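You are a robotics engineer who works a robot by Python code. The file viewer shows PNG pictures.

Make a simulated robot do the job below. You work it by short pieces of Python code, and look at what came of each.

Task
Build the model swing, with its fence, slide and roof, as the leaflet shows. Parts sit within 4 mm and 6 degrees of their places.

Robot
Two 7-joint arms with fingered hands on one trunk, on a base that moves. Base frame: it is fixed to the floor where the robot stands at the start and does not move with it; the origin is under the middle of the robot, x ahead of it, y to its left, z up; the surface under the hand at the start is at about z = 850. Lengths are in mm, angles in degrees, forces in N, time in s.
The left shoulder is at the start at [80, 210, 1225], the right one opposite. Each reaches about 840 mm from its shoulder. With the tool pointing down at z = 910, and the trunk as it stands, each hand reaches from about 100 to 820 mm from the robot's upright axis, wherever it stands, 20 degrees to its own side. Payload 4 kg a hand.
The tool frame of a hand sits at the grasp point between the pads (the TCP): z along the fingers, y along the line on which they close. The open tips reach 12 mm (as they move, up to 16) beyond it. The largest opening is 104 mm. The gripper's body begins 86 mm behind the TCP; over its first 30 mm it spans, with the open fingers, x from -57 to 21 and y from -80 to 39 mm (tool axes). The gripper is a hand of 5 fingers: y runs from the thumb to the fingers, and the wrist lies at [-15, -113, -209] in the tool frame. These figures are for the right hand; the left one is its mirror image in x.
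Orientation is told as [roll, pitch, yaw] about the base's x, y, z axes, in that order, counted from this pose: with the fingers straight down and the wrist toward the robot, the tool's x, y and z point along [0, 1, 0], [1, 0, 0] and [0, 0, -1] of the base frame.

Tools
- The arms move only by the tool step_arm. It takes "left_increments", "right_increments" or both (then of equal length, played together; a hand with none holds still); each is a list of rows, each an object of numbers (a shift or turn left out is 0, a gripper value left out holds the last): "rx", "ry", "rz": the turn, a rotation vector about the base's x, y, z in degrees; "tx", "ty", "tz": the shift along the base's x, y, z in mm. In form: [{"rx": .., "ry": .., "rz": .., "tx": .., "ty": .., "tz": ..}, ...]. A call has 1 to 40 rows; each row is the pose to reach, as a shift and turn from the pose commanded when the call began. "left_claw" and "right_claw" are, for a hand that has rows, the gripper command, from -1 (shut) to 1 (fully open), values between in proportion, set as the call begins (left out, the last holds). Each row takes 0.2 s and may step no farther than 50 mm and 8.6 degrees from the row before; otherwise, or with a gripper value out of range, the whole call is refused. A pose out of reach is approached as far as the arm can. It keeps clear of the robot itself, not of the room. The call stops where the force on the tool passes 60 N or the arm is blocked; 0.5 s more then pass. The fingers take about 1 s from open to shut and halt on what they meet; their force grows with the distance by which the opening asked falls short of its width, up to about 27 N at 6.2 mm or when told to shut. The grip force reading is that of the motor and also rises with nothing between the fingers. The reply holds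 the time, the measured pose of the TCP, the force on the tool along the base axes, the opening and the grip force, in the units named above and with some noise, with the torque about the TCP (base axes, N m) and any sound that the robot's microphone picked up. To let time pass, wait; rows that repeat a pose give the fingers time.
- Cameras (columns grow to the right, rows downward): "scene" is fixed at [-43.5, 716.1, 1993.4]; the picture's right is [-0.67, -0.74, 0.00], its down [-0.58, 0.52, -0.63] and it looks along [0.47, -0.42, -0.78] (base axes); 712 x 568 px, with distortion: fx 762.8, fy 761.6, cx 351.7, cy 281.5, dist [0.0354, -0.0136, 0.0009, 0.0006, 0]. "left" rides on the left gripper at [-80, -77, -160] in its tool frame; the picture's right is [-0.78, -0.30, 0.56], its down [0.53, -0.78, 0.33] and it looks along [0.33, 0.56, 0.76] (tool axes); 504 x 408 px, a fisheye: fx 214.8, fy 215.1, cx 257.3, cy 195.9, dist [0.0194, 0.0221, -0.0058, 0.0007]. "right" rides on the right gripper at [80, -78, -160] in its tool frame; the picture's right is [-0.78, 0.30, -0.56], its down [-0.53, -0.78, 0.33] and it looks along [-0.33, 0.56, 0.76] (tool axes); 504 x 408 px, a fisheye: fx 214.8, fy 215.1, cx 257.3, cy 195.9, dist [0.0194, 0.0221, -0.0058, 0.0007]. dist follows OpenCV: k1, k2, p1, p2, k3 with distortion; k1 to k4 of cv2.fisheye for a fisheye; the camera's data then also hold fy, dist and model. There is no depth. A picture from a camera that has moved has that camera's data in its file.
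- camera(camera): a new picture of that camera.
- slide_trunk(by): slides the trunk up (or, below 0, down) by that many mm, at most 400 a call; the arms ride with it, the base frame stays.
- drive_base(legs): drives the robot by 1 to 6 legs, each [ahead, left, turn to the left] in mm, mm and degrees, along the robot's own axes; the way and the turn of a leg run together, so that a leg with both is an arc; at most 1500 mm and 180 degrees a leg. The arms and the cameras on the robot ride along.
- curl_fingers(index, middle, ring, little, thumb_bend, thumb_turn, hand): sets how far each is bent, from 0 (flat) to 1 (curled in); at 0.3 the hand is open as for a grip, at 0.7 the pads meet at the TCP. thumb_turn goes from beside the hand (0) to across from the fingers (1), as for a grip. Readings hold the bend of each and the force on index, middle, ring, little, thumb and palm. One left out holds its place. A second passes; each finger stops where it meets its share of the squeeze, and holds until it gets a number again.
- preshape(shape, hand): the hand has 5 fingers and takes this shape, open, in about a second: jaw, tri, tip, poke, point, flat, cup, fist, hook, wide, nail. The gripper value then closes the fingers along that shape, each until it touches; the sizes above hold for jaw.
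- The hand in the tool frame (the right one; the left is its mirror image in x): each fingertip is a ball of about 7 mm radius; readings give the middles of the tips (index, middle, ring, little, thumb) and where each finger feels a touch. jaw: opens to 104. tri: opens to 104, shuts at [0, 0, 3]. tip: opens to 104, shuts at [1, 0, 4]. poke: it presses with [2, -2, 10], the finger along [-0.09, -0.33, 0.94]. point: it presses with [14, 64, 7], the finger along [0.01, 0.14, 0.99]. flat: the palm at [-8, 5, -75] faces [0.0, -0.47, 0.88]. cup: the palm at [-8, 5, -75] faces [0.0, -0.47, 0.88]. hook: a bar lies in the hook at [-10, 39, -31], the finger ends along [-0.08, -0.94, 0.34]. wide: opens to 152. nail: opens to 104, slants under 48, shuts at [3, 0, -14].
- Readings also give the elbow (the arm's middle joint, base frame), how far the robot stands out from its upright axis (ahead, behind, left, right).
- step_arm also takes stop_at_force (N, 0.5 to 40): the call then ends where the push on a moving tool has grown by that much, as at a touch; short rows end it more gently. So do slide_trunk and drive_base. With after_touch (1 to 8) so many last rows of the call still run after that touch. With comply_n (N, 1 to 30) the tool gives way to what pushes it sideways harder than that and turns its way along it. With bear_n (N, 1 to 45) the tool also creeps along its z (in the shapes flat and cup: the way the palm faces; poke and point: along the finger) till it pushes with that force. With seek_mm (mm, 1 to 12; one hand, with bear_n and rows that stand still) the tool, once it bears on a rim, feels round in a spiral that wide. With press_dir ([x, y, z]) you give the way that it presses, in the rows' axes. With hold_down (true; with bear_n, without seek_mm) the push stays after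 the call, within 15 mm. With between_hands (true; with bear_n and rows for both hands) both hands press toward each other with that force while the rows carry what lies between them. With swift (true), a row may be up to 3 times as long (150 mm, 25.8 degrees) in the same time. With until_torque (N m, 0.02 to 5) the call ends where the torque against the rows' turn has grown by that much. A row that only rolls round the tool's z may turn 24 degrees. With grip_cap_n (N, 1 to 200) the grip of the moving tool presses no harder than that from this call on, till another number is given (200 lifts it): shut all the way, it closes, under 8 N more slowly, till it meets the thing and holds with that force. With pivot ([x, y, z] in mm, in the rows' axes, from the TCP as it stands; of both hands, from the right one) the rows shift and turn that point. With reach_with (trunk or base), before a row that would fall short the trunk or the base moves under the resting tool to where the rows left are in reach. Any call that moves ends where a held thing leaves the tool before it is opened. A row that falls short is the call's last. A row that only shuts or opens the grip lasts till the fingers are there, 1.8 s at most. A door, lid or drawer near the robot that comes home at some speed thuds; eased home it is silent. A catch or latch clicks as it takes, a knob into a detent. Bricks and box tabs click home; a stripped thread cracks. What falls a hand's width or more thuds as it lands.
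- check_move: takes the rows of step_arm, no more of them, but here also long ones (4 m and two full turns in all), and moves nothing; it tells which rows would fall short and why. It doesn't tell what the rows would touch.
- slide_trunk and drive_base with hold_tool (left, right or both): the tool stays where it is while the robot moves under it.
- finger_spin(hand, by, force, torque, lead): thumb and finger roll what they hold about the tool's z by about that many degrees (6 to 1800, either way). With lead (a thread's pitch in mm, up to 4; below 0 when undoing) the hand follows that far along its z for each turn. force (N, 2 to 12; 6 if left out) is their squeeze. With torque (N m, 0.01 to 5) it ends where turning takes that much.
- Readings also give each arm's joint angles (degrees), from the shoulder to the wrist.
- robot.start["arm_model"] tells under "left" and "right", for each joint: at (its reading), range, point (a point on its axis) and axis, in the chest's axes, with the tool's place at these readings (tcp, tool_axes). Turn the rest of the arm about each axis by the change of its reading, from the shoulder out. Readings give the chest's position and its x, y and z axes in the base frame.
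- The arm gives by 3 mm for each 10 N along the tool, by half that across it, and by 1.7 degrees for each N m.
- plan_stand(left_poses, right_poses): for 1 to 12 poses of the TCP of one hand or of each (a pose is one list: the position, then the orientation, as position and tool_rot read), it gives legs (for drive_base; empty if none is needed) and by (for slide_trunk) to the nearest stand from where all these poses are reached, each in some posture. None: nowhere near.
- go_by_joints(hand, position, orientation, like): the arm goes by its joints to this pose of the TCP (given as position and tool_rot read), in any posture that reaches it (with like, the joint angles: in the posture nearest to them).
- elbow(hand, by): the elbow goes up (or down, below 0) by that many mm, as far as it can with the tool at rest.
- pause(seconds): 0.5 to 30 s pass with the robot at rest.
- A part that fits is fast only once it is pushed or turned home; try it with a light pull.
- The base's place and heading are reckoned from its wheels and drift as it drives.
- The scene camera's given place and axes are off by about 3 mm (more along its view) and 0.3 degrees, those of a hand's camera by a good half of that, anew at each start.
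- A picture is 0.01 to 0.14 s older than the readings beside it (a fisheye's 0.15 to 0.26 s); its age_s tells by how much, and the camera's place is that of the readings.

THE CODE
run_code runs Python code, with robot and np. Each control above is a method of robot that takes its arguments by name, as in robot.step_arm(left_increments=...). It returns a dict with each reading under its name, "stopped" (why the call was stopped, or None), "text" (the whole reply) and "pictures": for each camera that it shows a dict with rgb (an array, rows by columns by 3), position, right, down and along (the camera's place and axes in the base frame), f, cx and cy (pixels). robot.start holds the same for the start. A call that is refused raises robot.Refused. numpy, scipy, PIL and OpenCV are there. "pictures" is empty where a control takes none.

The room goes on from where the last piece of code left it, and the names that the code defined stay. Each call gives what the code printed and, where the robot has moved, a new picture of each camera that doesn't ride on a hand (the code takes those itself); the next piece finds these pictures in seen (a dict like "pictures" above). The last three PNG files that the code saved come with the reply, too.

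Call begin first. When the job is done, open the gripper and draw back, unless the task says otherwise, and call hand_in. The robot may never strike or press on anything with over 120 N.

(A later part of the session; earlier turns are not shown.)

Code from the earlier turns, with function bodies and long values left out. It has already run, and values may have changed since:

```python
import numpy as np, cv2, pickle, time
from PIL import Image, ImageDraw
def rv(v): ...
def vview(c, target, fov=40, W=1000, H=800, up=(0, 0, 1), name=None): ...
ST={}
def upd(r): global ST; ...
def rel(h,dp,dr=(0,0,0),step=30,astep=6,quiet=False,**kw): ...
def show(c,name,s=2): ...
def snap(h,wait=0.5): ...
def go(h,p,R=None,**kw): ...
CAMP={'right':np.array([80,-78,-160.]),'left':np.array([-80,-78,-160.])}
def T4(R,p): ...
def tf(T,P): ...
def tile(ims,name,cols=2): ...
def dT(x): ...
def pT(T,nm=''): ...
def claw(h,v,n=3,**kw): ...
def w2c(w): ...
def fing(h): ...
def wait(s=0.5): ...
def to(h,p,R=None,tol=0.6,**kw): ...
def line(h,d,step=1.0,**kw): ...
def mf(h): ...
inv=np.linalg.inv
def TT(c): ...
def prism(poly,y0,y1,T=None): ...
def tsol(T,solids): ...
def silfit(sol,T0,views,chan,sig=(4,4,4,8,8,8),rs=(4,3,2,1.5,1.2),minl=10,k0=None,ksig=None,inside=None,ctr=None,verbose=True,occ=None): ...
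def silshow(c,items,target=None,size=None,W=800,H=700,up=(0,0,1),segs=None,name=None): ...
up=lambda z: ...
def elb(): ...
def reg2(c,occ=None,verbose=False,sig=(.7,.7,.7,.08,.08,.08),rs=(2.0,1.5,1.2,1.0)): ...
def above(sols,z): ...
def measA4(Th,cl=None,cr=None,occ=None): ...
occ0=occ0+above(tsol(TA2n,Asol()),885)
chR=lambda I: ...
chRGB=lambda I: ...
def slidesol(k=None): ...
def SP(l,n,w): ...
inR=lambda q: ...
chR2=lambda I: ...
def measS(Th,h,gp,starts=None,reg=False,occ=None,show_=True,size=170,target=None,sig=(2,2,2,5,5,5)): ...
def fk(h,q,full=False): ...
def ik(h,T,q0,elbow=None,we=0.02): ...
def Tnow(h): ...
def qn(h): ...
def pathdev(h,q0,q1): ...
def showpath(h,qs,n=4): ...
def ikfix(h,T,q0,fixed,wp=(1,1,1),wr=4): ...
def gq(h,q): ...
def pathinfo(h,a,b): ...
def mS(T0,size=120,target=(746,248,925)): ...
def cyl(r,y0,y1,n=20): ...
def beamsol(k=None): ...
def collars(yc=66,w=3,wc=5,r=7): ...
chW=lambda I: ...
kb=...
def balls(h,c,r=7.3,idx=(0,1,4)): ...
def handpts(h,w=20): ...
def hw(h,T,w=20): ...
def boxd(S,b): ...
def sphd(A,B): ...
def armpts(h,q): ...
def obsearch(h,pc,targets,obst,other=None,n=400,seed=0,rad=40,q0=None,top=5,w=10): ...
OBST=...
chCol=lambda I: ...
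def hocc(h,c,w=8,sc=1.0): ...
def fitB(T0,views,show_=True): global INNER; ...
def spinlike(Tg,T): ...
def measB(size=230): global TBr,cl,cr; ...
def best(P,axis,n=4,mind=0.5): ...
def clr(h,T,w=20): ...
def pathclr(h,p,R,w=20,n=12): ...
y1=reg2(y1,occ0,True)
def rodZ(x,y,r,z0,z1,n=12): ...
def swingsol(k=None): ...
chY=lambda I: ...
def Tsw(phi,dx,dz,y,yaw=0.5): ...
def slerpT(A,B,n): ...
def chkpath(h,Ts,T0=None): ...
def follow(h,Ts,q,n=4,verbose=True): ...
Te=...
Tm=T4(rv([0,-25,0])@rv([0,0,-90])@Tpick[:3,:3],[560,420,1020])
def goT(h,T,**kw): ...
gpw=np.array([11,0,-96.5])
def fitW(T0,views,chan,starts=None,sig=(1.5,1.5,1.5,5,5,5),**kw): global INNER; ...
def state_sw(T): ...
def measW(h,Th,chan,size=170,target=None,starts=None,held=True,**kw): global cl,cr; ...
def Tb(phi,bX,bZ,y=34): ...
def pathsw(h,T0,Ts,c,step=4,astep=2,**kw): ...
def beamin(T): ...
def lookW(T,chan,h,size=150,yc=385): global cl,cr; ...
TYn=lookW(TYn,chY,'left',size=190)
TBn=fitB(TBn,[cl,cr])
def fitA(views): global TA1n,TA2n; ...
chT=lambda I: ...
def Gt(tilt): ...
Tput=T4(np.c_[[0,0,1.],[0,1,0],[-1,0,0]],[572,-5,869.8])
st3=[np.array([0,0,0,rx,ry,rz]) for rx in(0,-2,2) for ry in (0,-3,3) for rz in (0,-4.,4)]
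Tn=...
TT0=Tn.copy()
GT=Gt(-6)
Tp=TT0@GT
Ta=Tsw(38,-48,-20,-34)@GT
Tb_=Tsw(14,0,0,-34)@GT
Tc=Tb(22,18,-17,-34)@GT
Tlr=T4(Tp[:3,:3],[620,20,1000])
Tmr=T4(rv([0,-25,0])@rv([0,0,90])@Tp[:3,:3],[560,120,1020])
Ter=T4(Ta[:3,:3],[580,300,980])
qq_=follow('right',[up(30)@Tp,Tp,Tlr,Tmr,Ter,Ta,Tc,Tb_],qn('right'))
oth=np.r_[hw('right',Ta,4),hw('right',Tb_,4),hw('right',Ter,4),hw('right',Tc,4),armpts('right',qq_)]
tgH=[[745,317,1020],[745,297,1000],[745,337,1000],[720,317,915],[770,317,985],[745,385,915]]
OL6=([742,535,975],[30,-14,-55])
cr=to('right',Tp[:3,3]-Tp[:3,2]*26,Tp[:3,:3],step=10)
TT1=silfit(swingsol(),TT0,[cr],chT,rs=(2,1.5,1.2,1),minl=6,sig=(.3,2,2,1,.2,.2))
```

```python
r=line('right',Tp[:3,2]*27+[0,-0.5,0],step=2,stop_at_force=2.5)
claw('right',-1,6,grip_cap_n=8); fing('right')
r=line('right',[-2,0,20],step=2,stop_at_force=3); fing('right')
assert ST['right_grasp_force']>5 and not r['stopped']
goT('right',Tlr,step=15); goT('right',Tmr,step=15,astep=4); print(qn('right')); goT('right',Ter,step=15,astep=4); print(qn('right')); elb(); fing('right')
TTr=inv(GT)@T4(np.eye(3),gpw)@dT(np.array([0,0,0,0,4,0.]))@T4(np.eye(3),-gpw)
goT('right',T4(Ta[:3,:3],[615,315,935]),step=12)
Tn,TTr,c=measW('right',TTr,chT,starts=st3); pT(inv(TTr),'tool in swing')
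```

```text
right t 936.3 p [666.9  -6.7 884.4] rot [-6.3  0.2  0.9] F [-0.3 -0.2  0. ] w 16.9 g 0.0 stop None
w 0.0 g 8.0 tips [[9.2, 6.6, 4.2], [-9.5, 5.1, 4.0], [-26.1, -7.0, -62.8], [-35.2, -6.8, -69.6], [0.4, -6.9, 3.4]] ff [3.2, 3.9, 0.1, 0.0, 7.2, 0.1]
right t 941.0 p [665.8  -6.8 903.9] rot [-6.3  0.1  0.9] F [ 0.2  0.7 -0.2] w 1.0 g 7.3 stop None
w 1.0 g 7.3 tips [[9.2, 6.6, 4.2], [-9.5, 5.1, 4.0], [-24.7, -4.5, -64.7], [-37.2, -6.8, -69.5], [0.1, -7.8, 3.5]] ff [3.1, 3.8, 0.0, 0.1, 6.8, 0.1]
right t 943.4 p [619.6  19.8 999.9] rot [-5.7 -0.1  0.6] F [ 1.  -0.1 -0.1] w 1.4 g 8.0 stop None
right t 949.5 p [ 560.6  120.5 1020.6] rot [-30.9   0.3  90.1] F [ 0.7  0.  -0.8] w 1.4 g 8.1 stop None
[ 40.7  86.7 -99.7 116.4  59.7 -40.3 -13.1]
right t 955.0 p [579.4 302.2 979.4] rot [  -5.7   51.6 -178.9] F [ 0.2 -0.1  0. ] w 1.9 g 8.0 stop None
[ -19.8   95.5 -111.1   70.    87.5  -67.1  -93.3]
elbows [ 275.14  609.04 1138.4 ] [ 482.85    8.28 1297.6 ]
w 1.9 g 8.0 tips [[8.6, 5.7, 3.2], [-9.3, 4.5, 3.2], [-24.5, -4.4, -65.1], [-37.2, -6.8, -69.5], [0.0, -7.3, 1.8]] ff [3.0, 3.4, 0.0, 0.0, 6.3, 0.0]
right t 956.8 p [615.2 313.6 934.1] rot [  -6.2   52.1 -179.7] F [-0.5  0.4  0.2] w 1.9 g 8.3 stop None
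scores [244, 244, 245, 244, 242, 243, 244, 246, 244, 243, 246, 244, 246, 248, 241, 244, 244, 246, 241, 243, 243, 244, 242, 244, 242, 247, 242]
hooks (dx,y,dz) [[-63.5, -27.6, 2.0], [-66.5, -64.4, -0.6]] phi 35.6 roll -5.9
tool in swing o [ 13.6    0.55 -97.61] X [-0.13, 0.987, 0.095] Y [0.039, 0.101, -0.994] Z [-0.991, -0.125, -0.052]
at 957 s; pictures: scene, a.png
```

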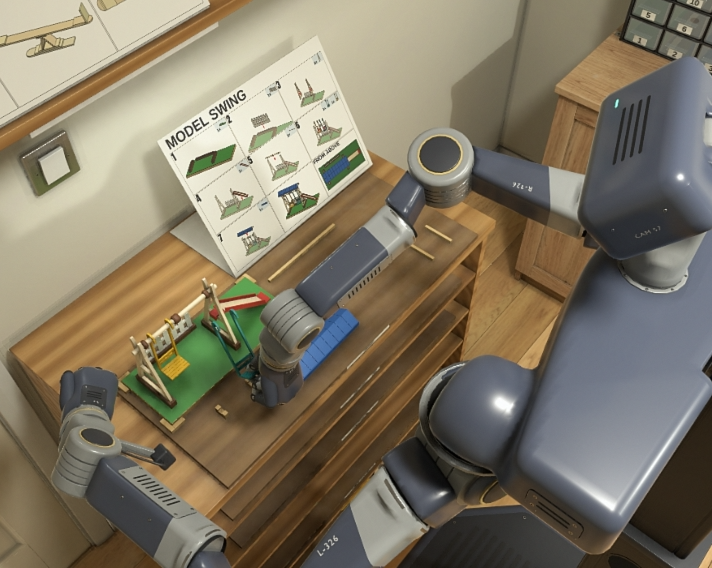

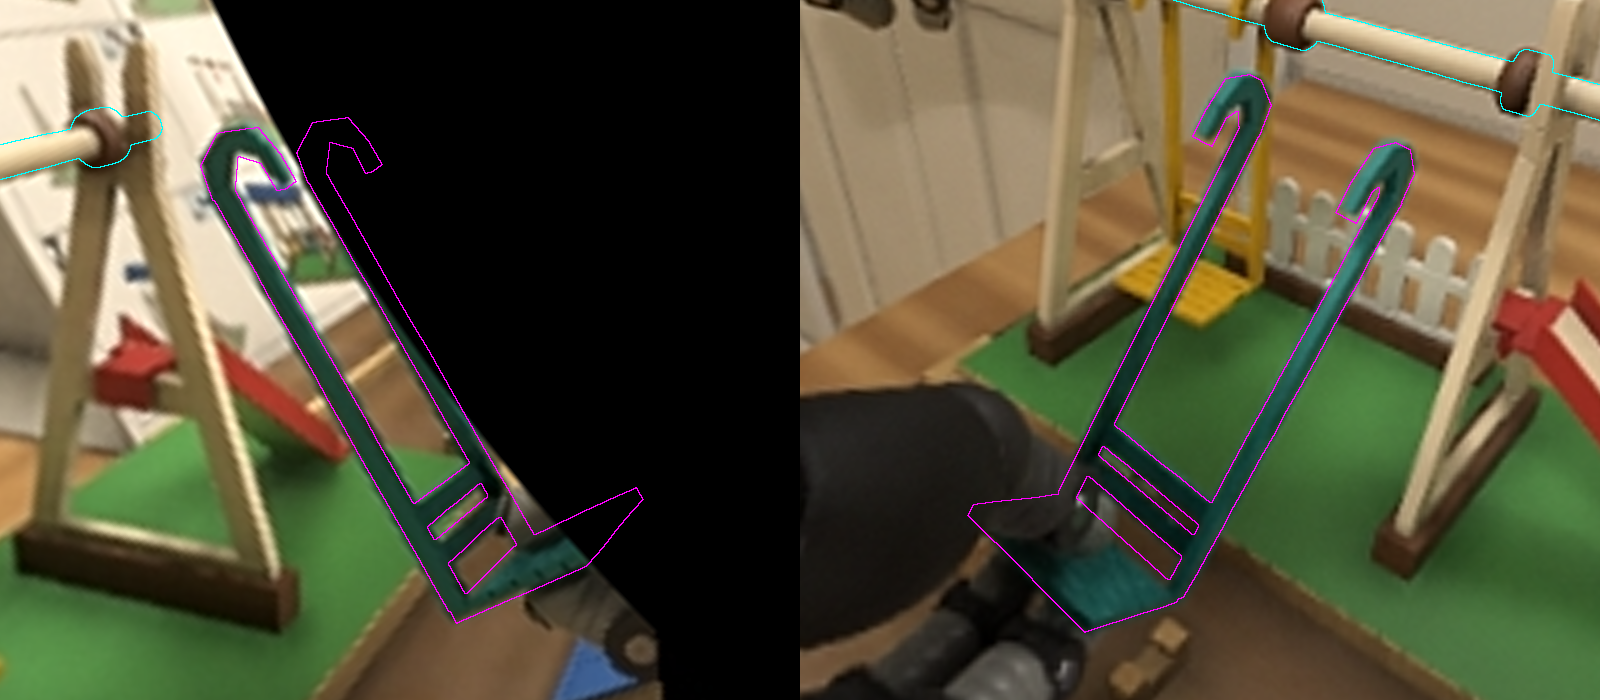

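```python
T_=Tnow('left'); pc=tf(T_,CAMP['left']); R_=rv([0,0,-13])@T_[:3,:3]; p_=pc+[-5,25,0]-R_@CAMP['left']; print(p_,pathclr('left',p_,R_,10))
go('left',p_,R_,step=10)
pathsw('right',Tn,[Tsw(38,-40,-20,-34)],c,step=5)
Tn,TTr,c=measW('right',TTr,chT)
pathsw('right',Tn,[Tsw(38,-16,-20,-34)],c,step=4,stop_at_force=2.5)
Tn,TTr,c=measW('right',TTr,chT); fing('right')
```

```text
[733.07 520.19 973.1 ] [69, 25, 199, 331, 292]
left t 958.5 p [734.8 520.7 975.2] rot [ 29.9 -14.4 -67.9] F [ 0.3 -0.5  0. ] w 9.8 g 0.1 stop None
right t 961.0 p [636.8 315.6 915.2] rot [  -0.3   49.8 -170.9] F [-0.5 -0.3  0.4] w 1.9 g 7.7 stop None
scores [360, 363, 360, 359, 361, 361, 360, 363, 361]
hooks (dx,y,dz) [[-40.5, -16.1, -20.0], [-40.2, -53.1, -20.1]] phi 37.6 roll 0.2
right t 963.2 p [660.3 315.8 915.8] rot [   0.2   49.3 -170.5] F [-0.2 -0.5  0.6] w 1.9 g 8.3 stop None
scores [415, 412, 419, 418, 412, 418, 414, 411, 416]
hooks (dx,y,dz) [[-16.3, -14.8, -20.2], [-16.3, -51.8, -19.7]] phi 38.3 roll 0.5
w 1.9 g 8.0 tips [[8.6, 5.7, 3.2], [-9.3, 4.5, 3.2], [-24.5, -4.4, -65.1], [-37.2, -6.8, -69.5], [0.0, -7.3, 1.8]] ff [2.9, 3.5, 0.1, 0.1, 6.3, 0.0]
at 964 s; pictures: scene, a.png
```

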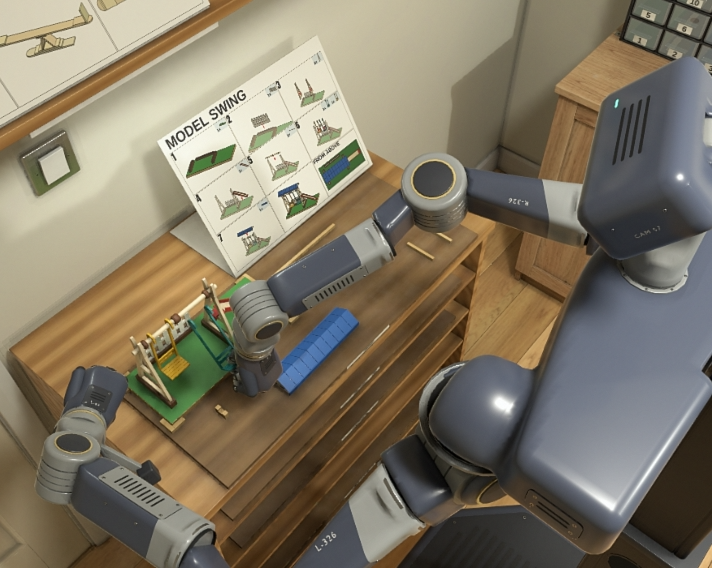

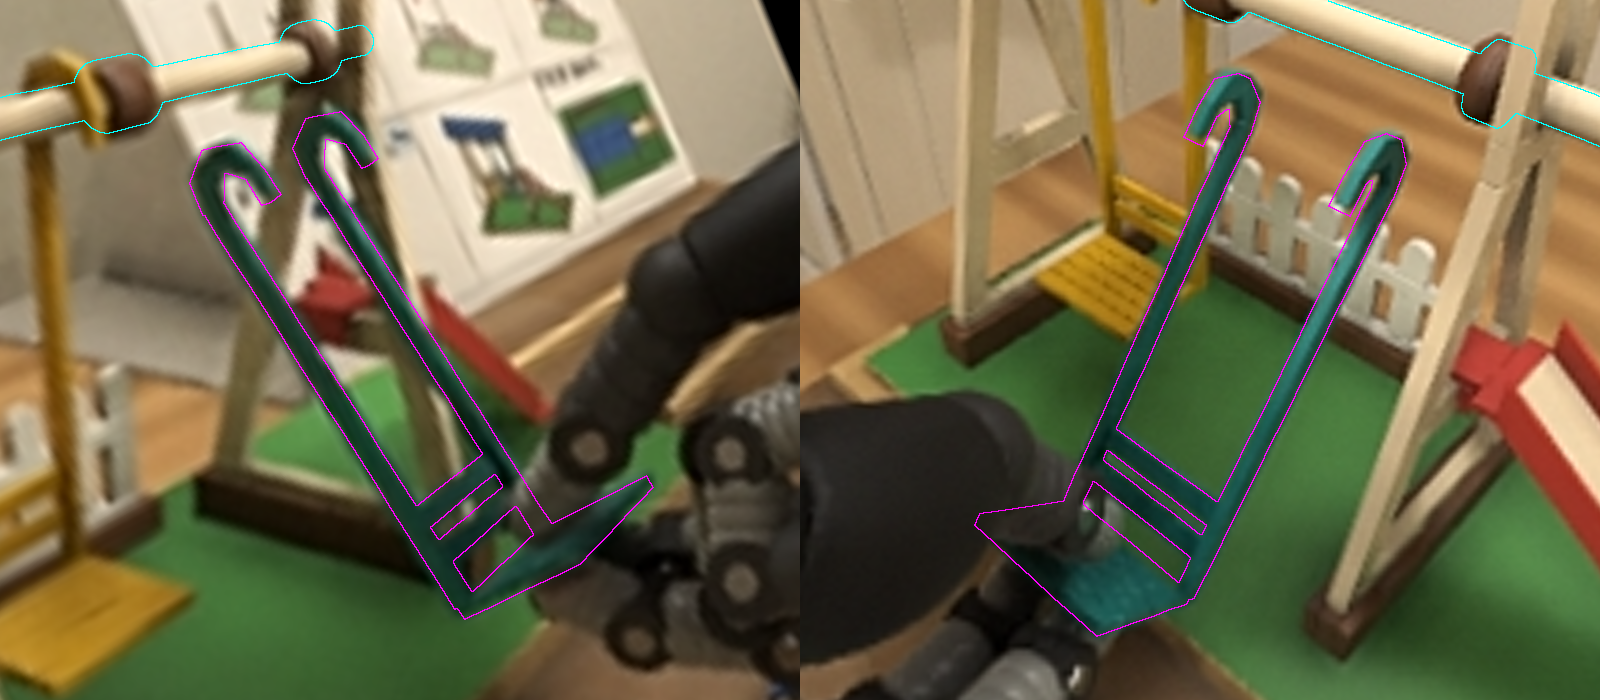

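```python
ocB=tsol(TBn,beamsol(kb)+collars())
pathsw('right',Tn,[Tsw(38,0,-20,-34),Tsw(38,17,-20,-34)],c,stop_at_force=2.5)
Tn,TTr,c=measW('right',TTr,chT,occ=ocB); beamin(Tn)
pathsw('right',Tn,[Tsw(32,24,-8,-34),Tb(22,18,-17,-34)],c,stop_at_force=2.5)
Tn,TTr,c=measW('right',TTr,chT,occ=ocB); beamin(Tn); fing('right'); print(qn('right'))
```

```text
right t 966.1 p [696.2 316.9 917.8] rot [  -0.7   49.4 -171. ] F [-0.2 -0.1 -0.8] w 1.9 g 7.8 stop None
scores [378, 383, 381, 384, 385, 380, 384, 382, 377]
hooks (dx,y,dz) [[18.7, -15.9, -20.1], [18.9, -52.8, -20.6]] phi 38.5 roll -0.4
beam in hook (X,Z) [28.7  4.2]; beam in hook (X,Z) [28.  4.]; 
right t 969.1 p [721.4 316.4 927.8] rot [   5.5   65.5 -166.3] F [ 0.   0.  -0.9] w 1.3 g 7.5 stop None
scores [253, 251, 255, 252, 252, 251, 252, 252, 252]
hooks (dx,y,dz) [[23.2, -11.8, 7.4], [23.3, -48.8, 9.2]] phi 22.7 roll 2.7
beam in hook (X,Z) [ 19.  -17.3]; beam in hook (X,Z) [ 19.3 -15.6]; 
w 1.3 g 8.2 tips [[8.6, 5.7, 3.2], [-9.0, 4.5, 3.3], [-24.5, -4.4, -65.1], [-37.2, -6.8, -69.5], [-1.0, -8.7, 2.7]] ff [3.1, 3.7, 0.0, 0.0, 6.8, 0.0]
[ -30.2   82.5 -116.4   35.2   78.3  -56.7 -111.9]
at 970 s; pictures: scene, a.png
```

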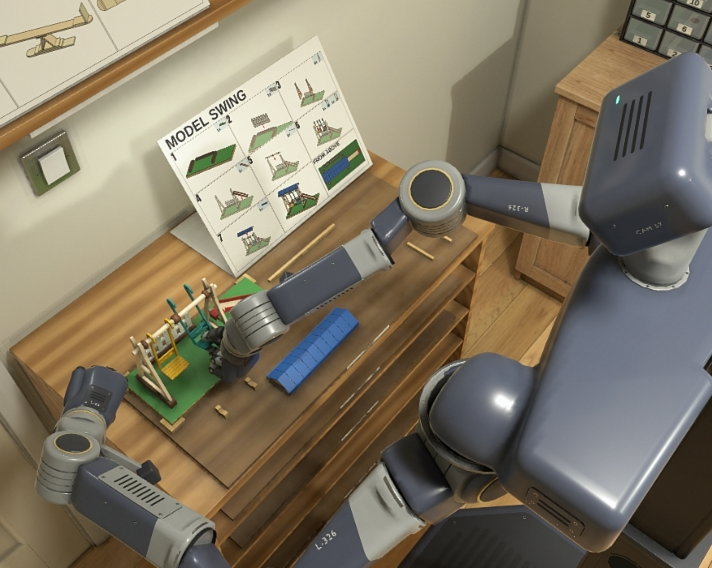

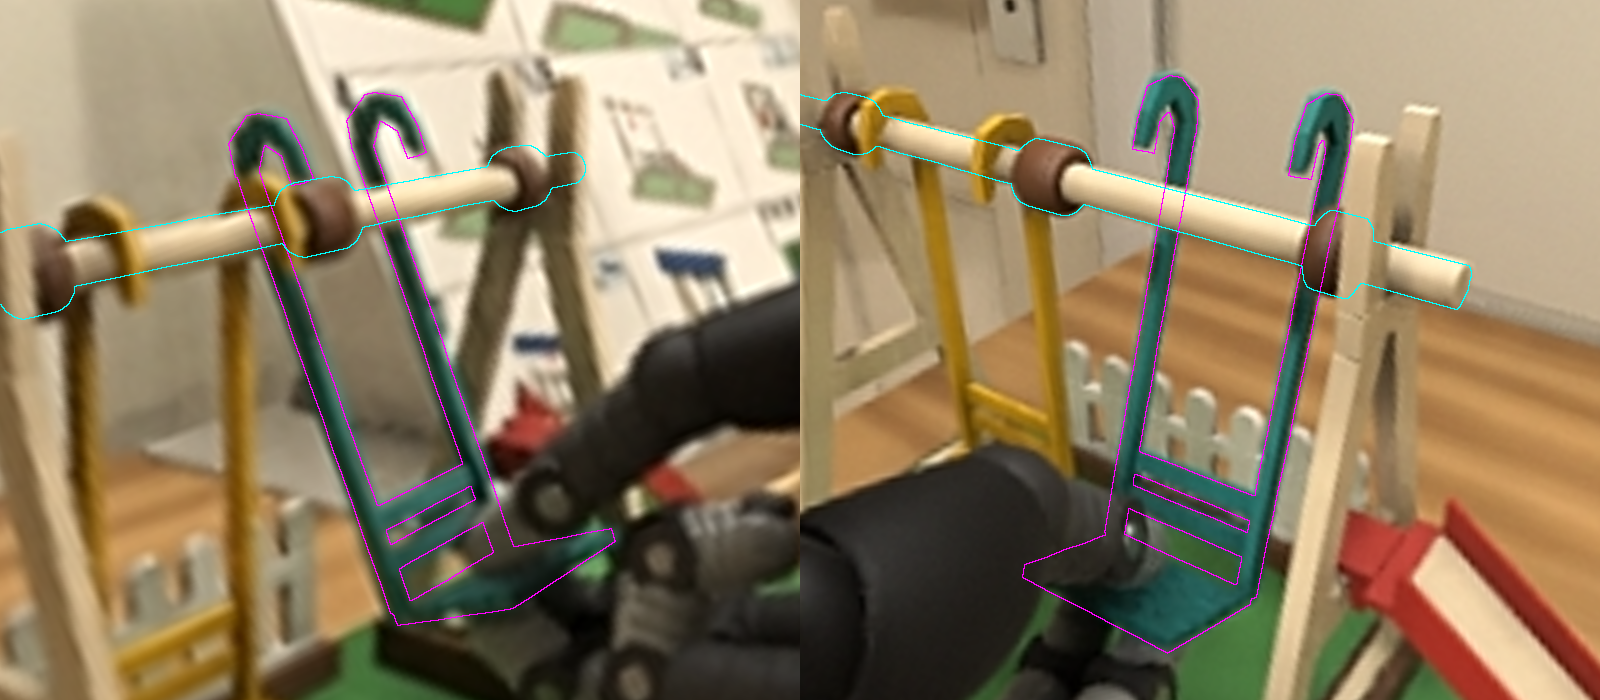

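```python
pathsw('right',Tn,[Tb(20,14,-17,-34),Tb(17,8,-16,-34),Tb(15,1.2,-14.5,-34)],c,step=2,stop_at_force=2)
Tn,TTr,c=measW('right',TTr,chT,size=120,target=[745,317,990],occ=ocB); beamin(Tn); fing('right')
```

```text
right t 972.4 p [714.6 316.6 926.7] rot [   2.1   73.6 -169.5] F [-0.2 -0.8  0. ] w 1.3 g 8.1 stop None
scores [199, 195, 198, 195, 198, 199, 198, 201, 197]
hooks (dx,y,dz) [[5.2, -15.3, 13.8], [5.1, -52.3, 13.8]] phi 14.9 roll 0.0
beam in hook (X,Z) [  2.5 -14.3]; beam in hook (X,Z) [  2.2 -14.4]; 
w 1.3 g 7.8 tips [[8.6, 5.7, 3.2], [-9.0, 4.5, 3.3], [-24.5, -4.4, -65.1], [-37.2, -6.8, -69.5], [-1.0, -8.7, 2.7]] ff [3.0, 3.7, 0.0, 0.0, 6.9, 0.1]
at 973 s; pictures: scene, a.png
```

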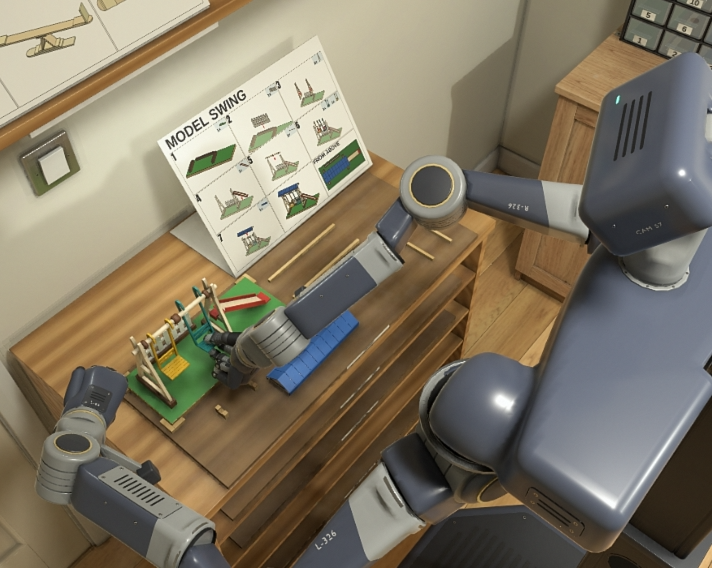

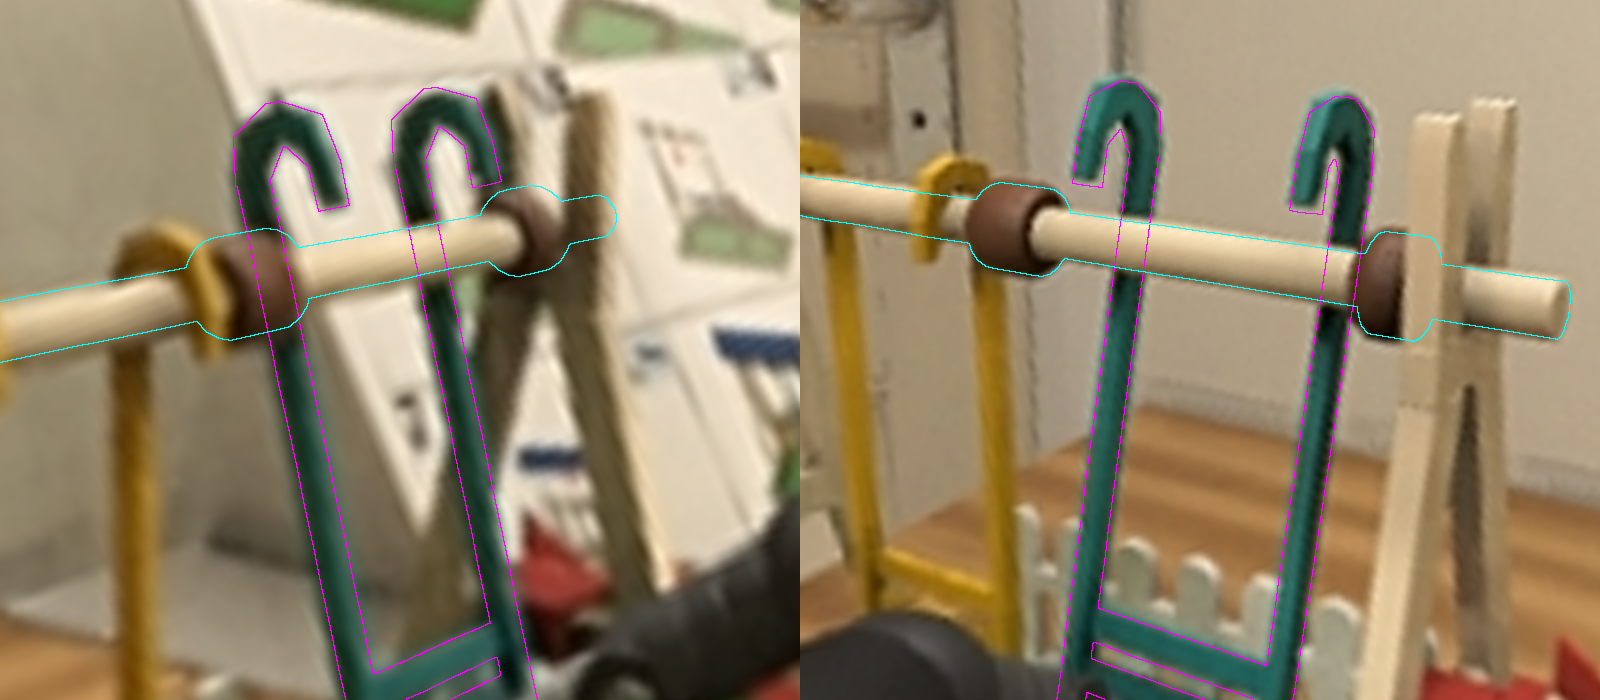

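```python
pathsw('right',Tn,[Tb(15,-0.6,-13.5,-34),Tb(15,-0.6,-2.5,-34)],c,step=0.8,stop_at_force=1.5)
Tn,TTr,c=measW('right',TTr,chT,size=120,target=[745,317,990],occ=ocB); beamin(Tn); fing('right'); print(mf('right'))
```

```text
right t 977.0 p [710.6 317.7 916.5] rot [   2.1   73.6 -169.6] F [ 0.2  0.6 -0.3] w 1.5 g 7.6 stop None
scores [214, 213, 213, 214, 214, 213, 215, 213, 213]
hooks (dx,y,dz) [[0.0, -17.0, 2.8], [-0.2, -54.0, 2.4]] phi 14.9 roll -0.6
beam in hook (X,Z) [ 0.3 -2. ]; beam in hook (X,Z) [ 0.1 -2.5]; 
w 1.5 g 7.9 tips [[8.6, 5.7, 3.2], [-9.0, 4.5, 3.3], [-24.5, -4.4, -65.1], [-37.2, -6.8, -69.5], [-1.0, -8.7, 2.7]] ff [3.5, 4.2, 0.1, 0.1, 7.7, 0.0]
[ 0.27 -0.29  0.13]
at 978 s; pictures: scene, a.png
```

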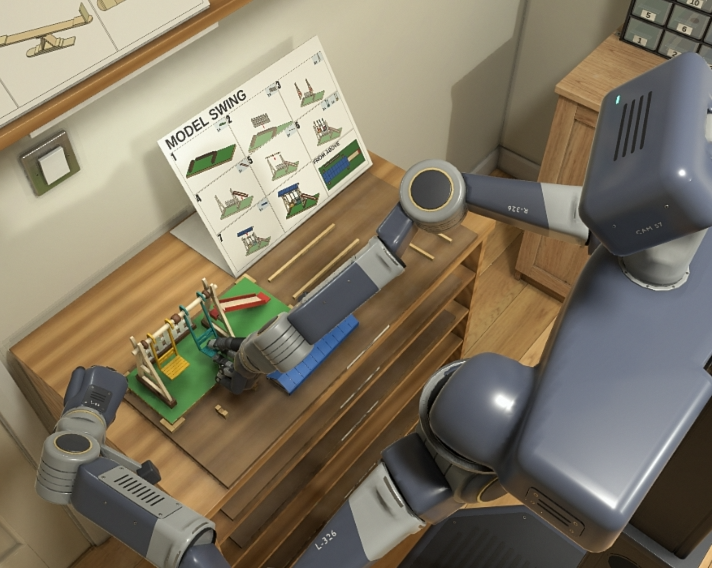

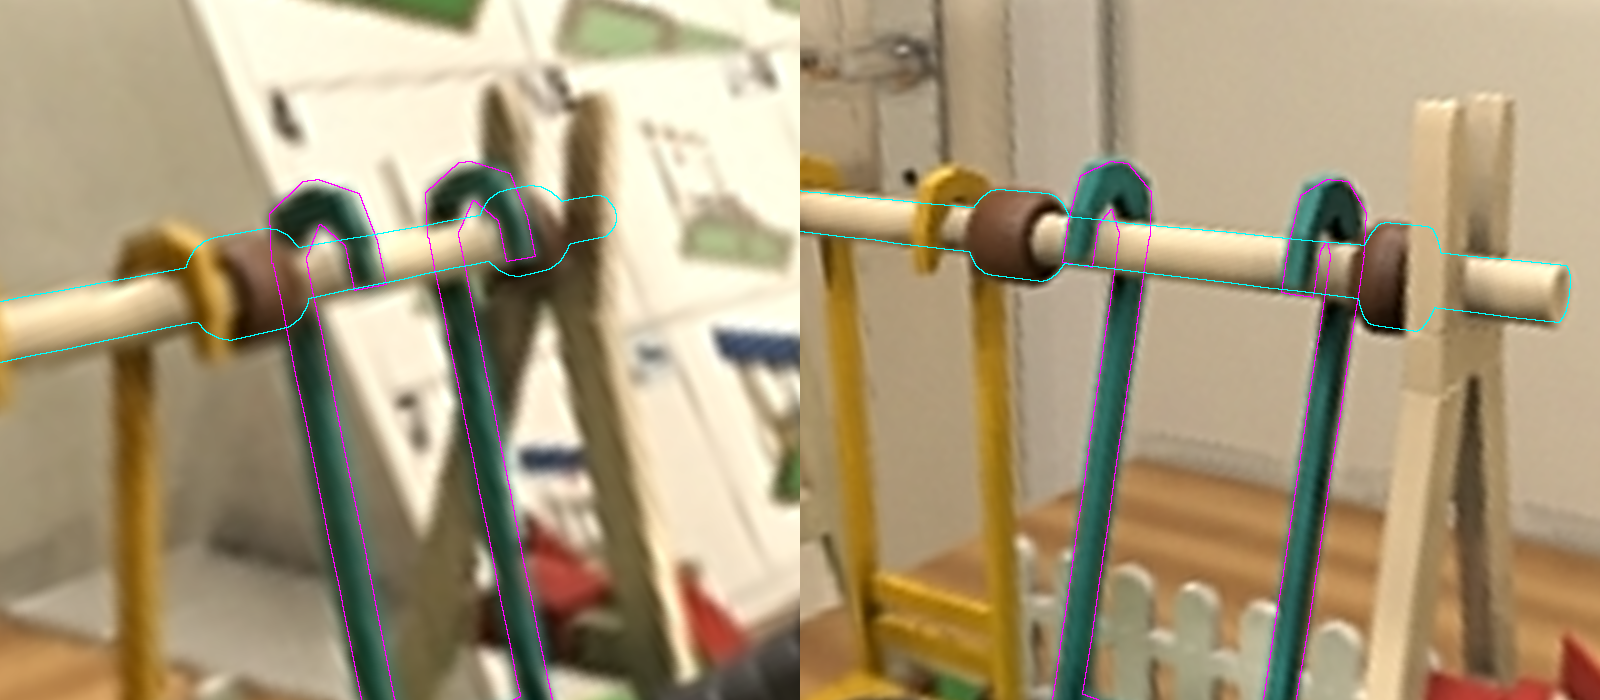

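```python
rel('right',[0,1.6,0],step=0.5,quiet=True); line('right',[-0.7,0,-2.7],step=0.5,stop_at_force=1.5)
Tn,TTr,c=measW('right',TTr,chT,size=170,occ=ocB); beamin(Tn); fing('right')
yc=(tf(Tn,[0,0,0])[1]-350.8); print(yc)
if abs(yc+34)<1.5:
    claw('right',w2c(12),4); fing('right'); wait(2)
    rel('right',[-35,0,8],step=5); wait(2)
    TTn=lookW(Tb(0,-0.3,-0.3,-34),chT,'right',size=180,yc=335)
```

```text
right t 980.1 p [708.7 317.8 914.6] rot [   2.1   73.6 -169.7] F [ 0.6 -0.2 -0.4] w 1.5 g 7.6 stop None
scores [243, 245, 244, 244, 246, 244, 244, 246, 244]
hooks (dx,y,dz) [[-0.5, -15.8, 0.3], [-0.6, -52.8, -0.1]] phi 15.0 roll -0.6
beam in hook (X,Z) [0.5 0.5]; beam in hook (X,Z) [0.2 0.1]; 
w 1.5 g 8.0 tips [[8.6, 5.7, 3.2], [-9.0, 4.5, 3.3], [-24.5, -4.4, -65.1], [-37.2, -6.8, -69.5], [-1.0, -8.7, 2.7]] ff [3.3, 4.1, 0.0, 0.0, 7.6, 0.1]
-34.27259433479213
w 11.2 g 0.1 tips [[8.6, 10.9, 4.3], [-9.1, 13.3, 3.7], [-25.1, -6.7, -56.1], [-36.8, -8.3, -62.8], [-0.1, -14.1, 2.9]] ff [0.1, 0.0, 0.0, 0.0, 0.0, 0.0]
right t 986.7 p [673.4 318.1 923.7] rot [   2.    73.5 -169.7] F [-0.3  0.1  0.6] w 11.2 g 0.1 stop None
scores [225, 230, 232, 225, 226, 226, 232, 232, 234]
hooks (dx,y,dz) [[-0.5, -15.4, -0.0], [-0.4, -52.4, 0.1]] phi 1.0 roll 0.1
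centre y -33.93 tip in swing [ 70.     7.03 -95.33]
at 989 s; pictures: scene, a.png
```

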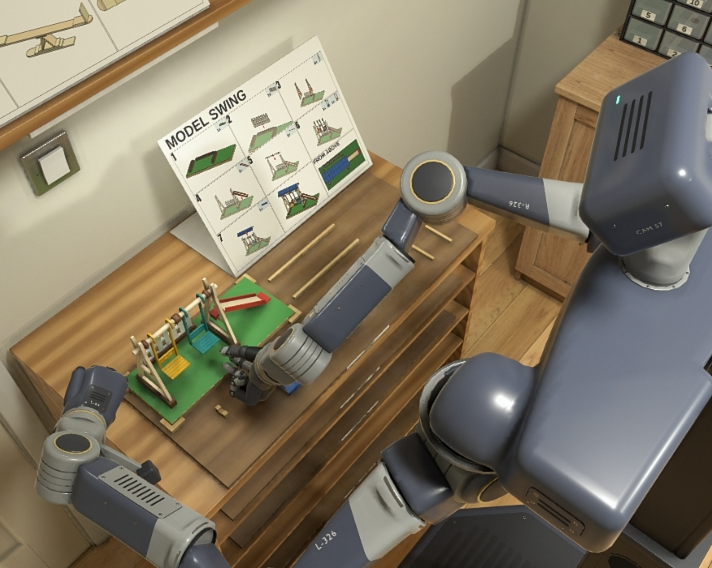

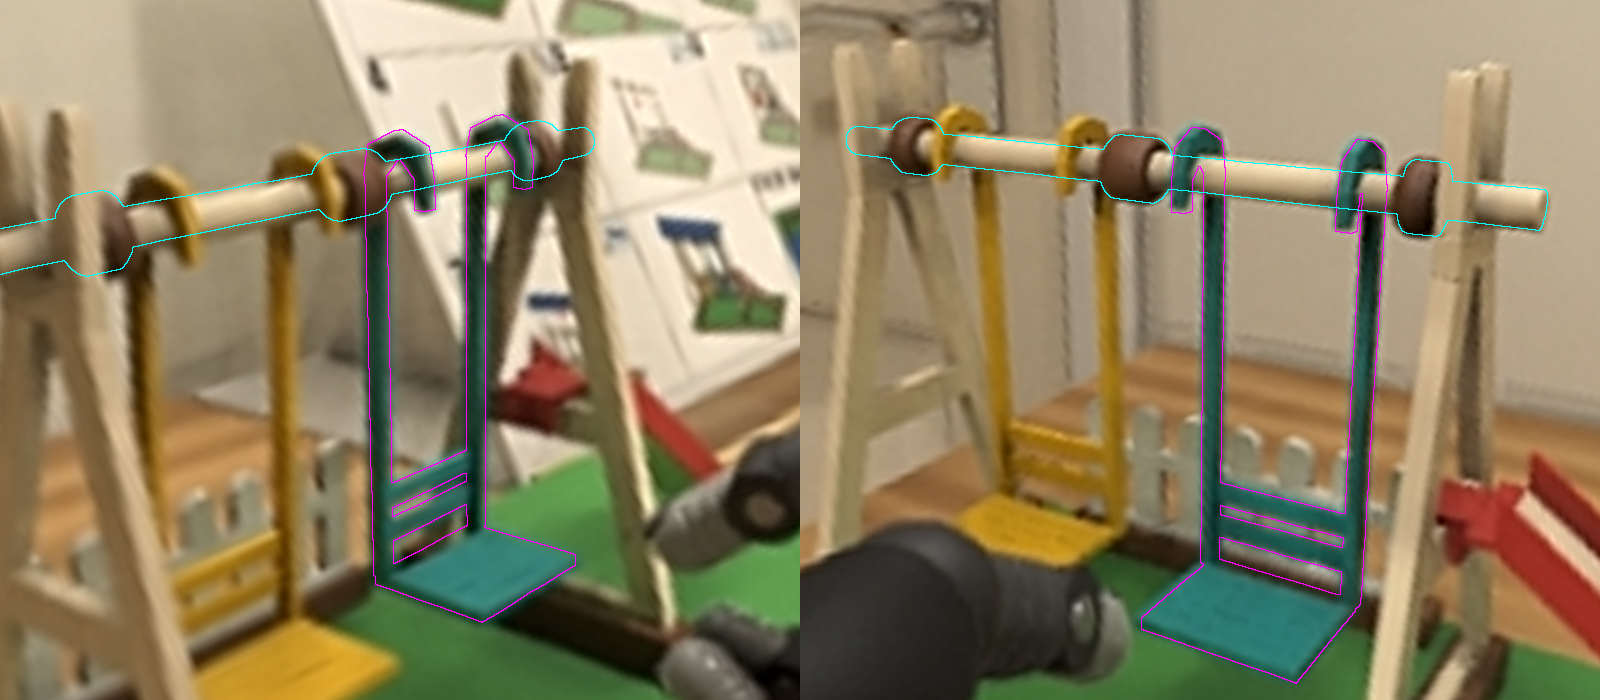

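```python
rel('right',[-45,0,35],step=12)
cl=reg2(snap('left'),occ0); cr=reg2(snap('right',0),occ0)
TYn=fitW(TYn,[cl,cr],chY,occ=ocB); state_sw(TYn)
goT('right',Ter,step=20); goT('right',Tmr,step=25)
go('right',[620,20,1000],[0,-10,20],step=25); print(qn('right'))
go('right',[660,30,940],[0,-20,15],step=25); r1=reg2(snap('right'),occ0,True)
go('right',[640,130,960],[0,-20,0],step=25); r2=reg2(snap('right'),occ0,True)
tile([Image.fromarray(vview(c_,[603,193,875],75,900,700)['rgb']) for c_ in (r1,r2)],'a.png')
vview(y1,[603,288,872],14,1000,600,name='b.png');0
```

```text
right t 990.8 p [628.5 318.2 959. ] rot [   1.9   73.6 -169.7] F [ 0.3  0.3 -0.3] w 11.2 g 0.1 stop None
scores [639, 641, 637, 637, 640, 635, 640, 640, 636]
hooks (dx,y,dz) [[-0.6, 51.0, -0.7], [-0.4, 14.0, -0.8]] phi -0.6 roll -0.1
right t 992.8 p [579.8 300.2 980.7] rot [  -6.1   52.2 -179.6] F [-0.2 -0.3 -0.1] w 11.7 g 0.1 stop None
right t 996.7 p [ 559.2  119.1 1019. ] rot [-31.2   0.1  90.5] F [-0.6 -0.1 -0.3] w 11.7 g 0.1 stop None
right t 999.9 p [621.7  19.4 998.3] rot [ 0.4 -9.7 20.2] F [ 0.2  0.4 -0.4] w 11.7 g 0.0 stop None
[ 53.4  60.5 -88.4 112.5  35.2 -63.8  39. ]
right t 1001.1 p [659.2  31.8 939.5] rot [  0.  -20.2  14.9] F [-0.3  0.1  0.6] w 11.7 g 0.1 stop None
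reg [ 1.31  0.07 -0.14 -0.05 -0.03 -0.04] 282 87 0.16413366327684067
right t 1003.2 p [639.8 128.8 961.8] rot [ -0.2 -20.   -0.1] F [ 0.1 -0.5  0.5] w 11.7 g 0.0 stop None
reg [ 1.26 -0.03 -0.12 -0.03 -0.01  0.02] 343 114 0.20977083158851384
at 1004 s; pictures: scene, a.png, b.png
```

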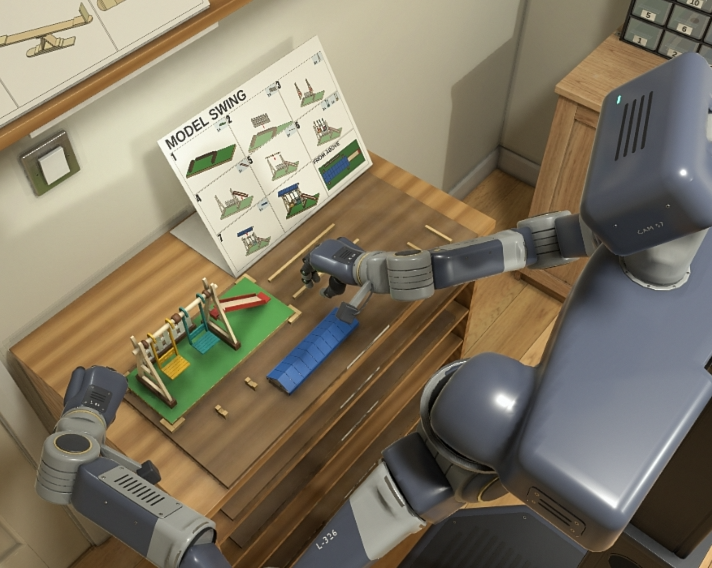

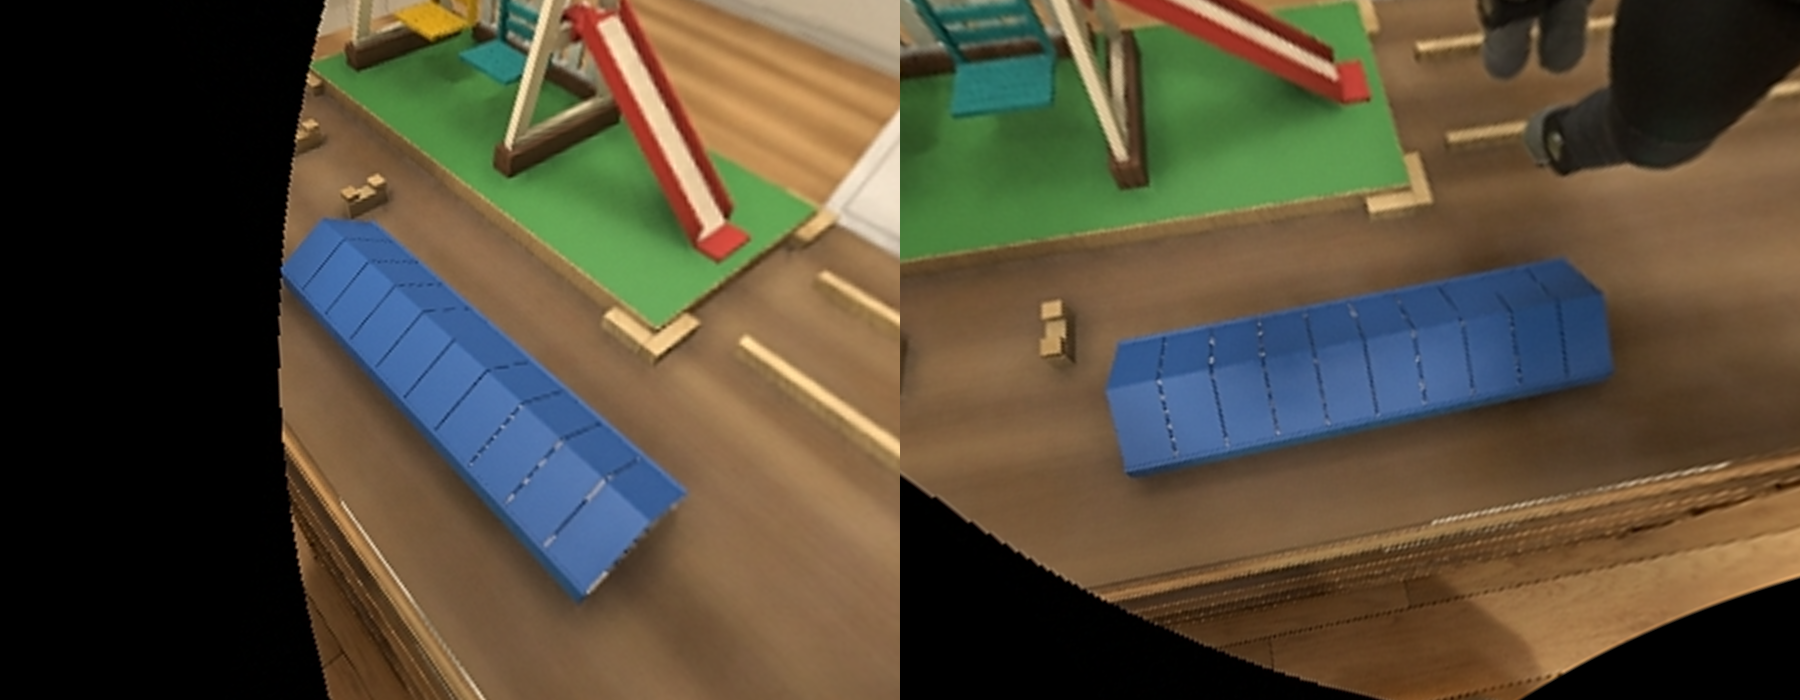

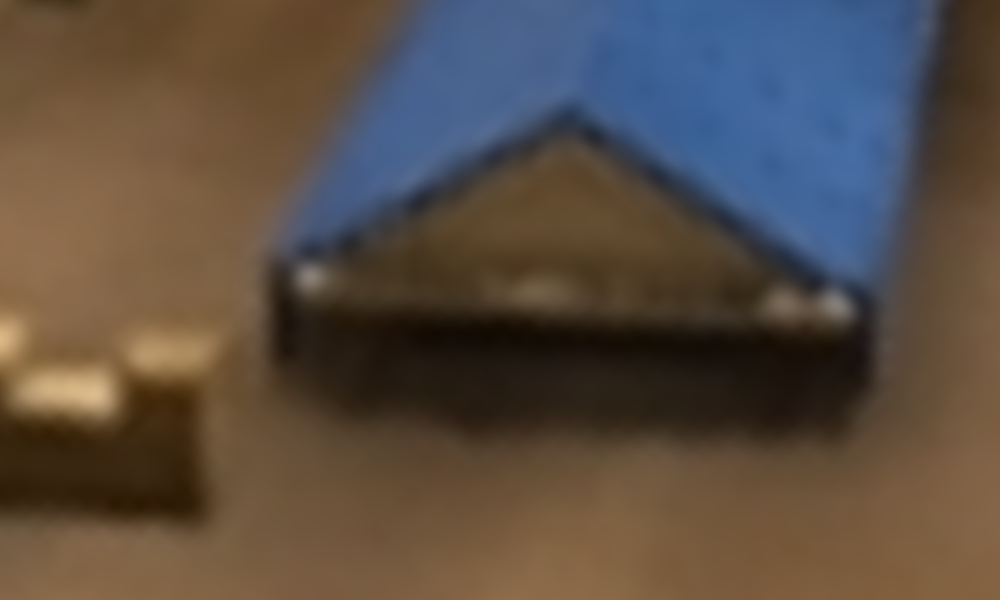

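```python
KR=np.array([27.,96,8,22])
def roofsol(k=None):
    hw_,hl,z1,z2=KR if k is None else k
    return [prism([(-hw_,0),(hw_,0),(hw_,z1),(0,z2),(-hw_,z1)],-hl,hl)]
chBl=lambda I: np.clip(I[...,2]-I[...,0]+20,0,80)*1.5
TR0=T4(rv([0,0,1.5]),[602,191,864])
rv_=[r1,r2,y1,cl]
INNER=False
for it in range(2): TR0,KR=silfit(roofsol,TR0,[r1,r2,y1],chBl,k0=KR,ksig=[3,3,3,3],rs=(5,4,3,2,1.5,1.2),minl=6,sig=(4,4,3,.3,.3,3))
INNER=True; pT(TR0); print(KR)
tile([silshow(c_,[(roofsol(),TR0)],size=220 if c_ is not y1 else 110,W=800,H=520) for c_ in (r1,r2,y1)],'a.png')
```

```text
sil [-1.09 -2.33 -0.34 -0.19 -0.02  0.43 27.39 94.5   8.32 24.39 -0.14] n [238, 262, 159] med [0.07, 0.12, 0.13] sd [0.21 0.15 0.84 0.15 0.29 0.09]
sil [ 0.04  0.02 -0.19 -0.05 -0.02 -0.02 27.37 94.5   8.47 24.61 -0.13] n [239, 262, 162] med [0.08, 0.12, 0.13] sd [0.21 0.15 0.83 0.15 0.29 0.09]
 o [601.01 188.63 863.47] X [0.999, 0.033, 0.001] Y [-0.033, 0.999, -0.004] Z [-0.001, 0.004, 1.0]
[27.37 94.5   8.47 24.61]
at 1004 s; pictures: a.png
```

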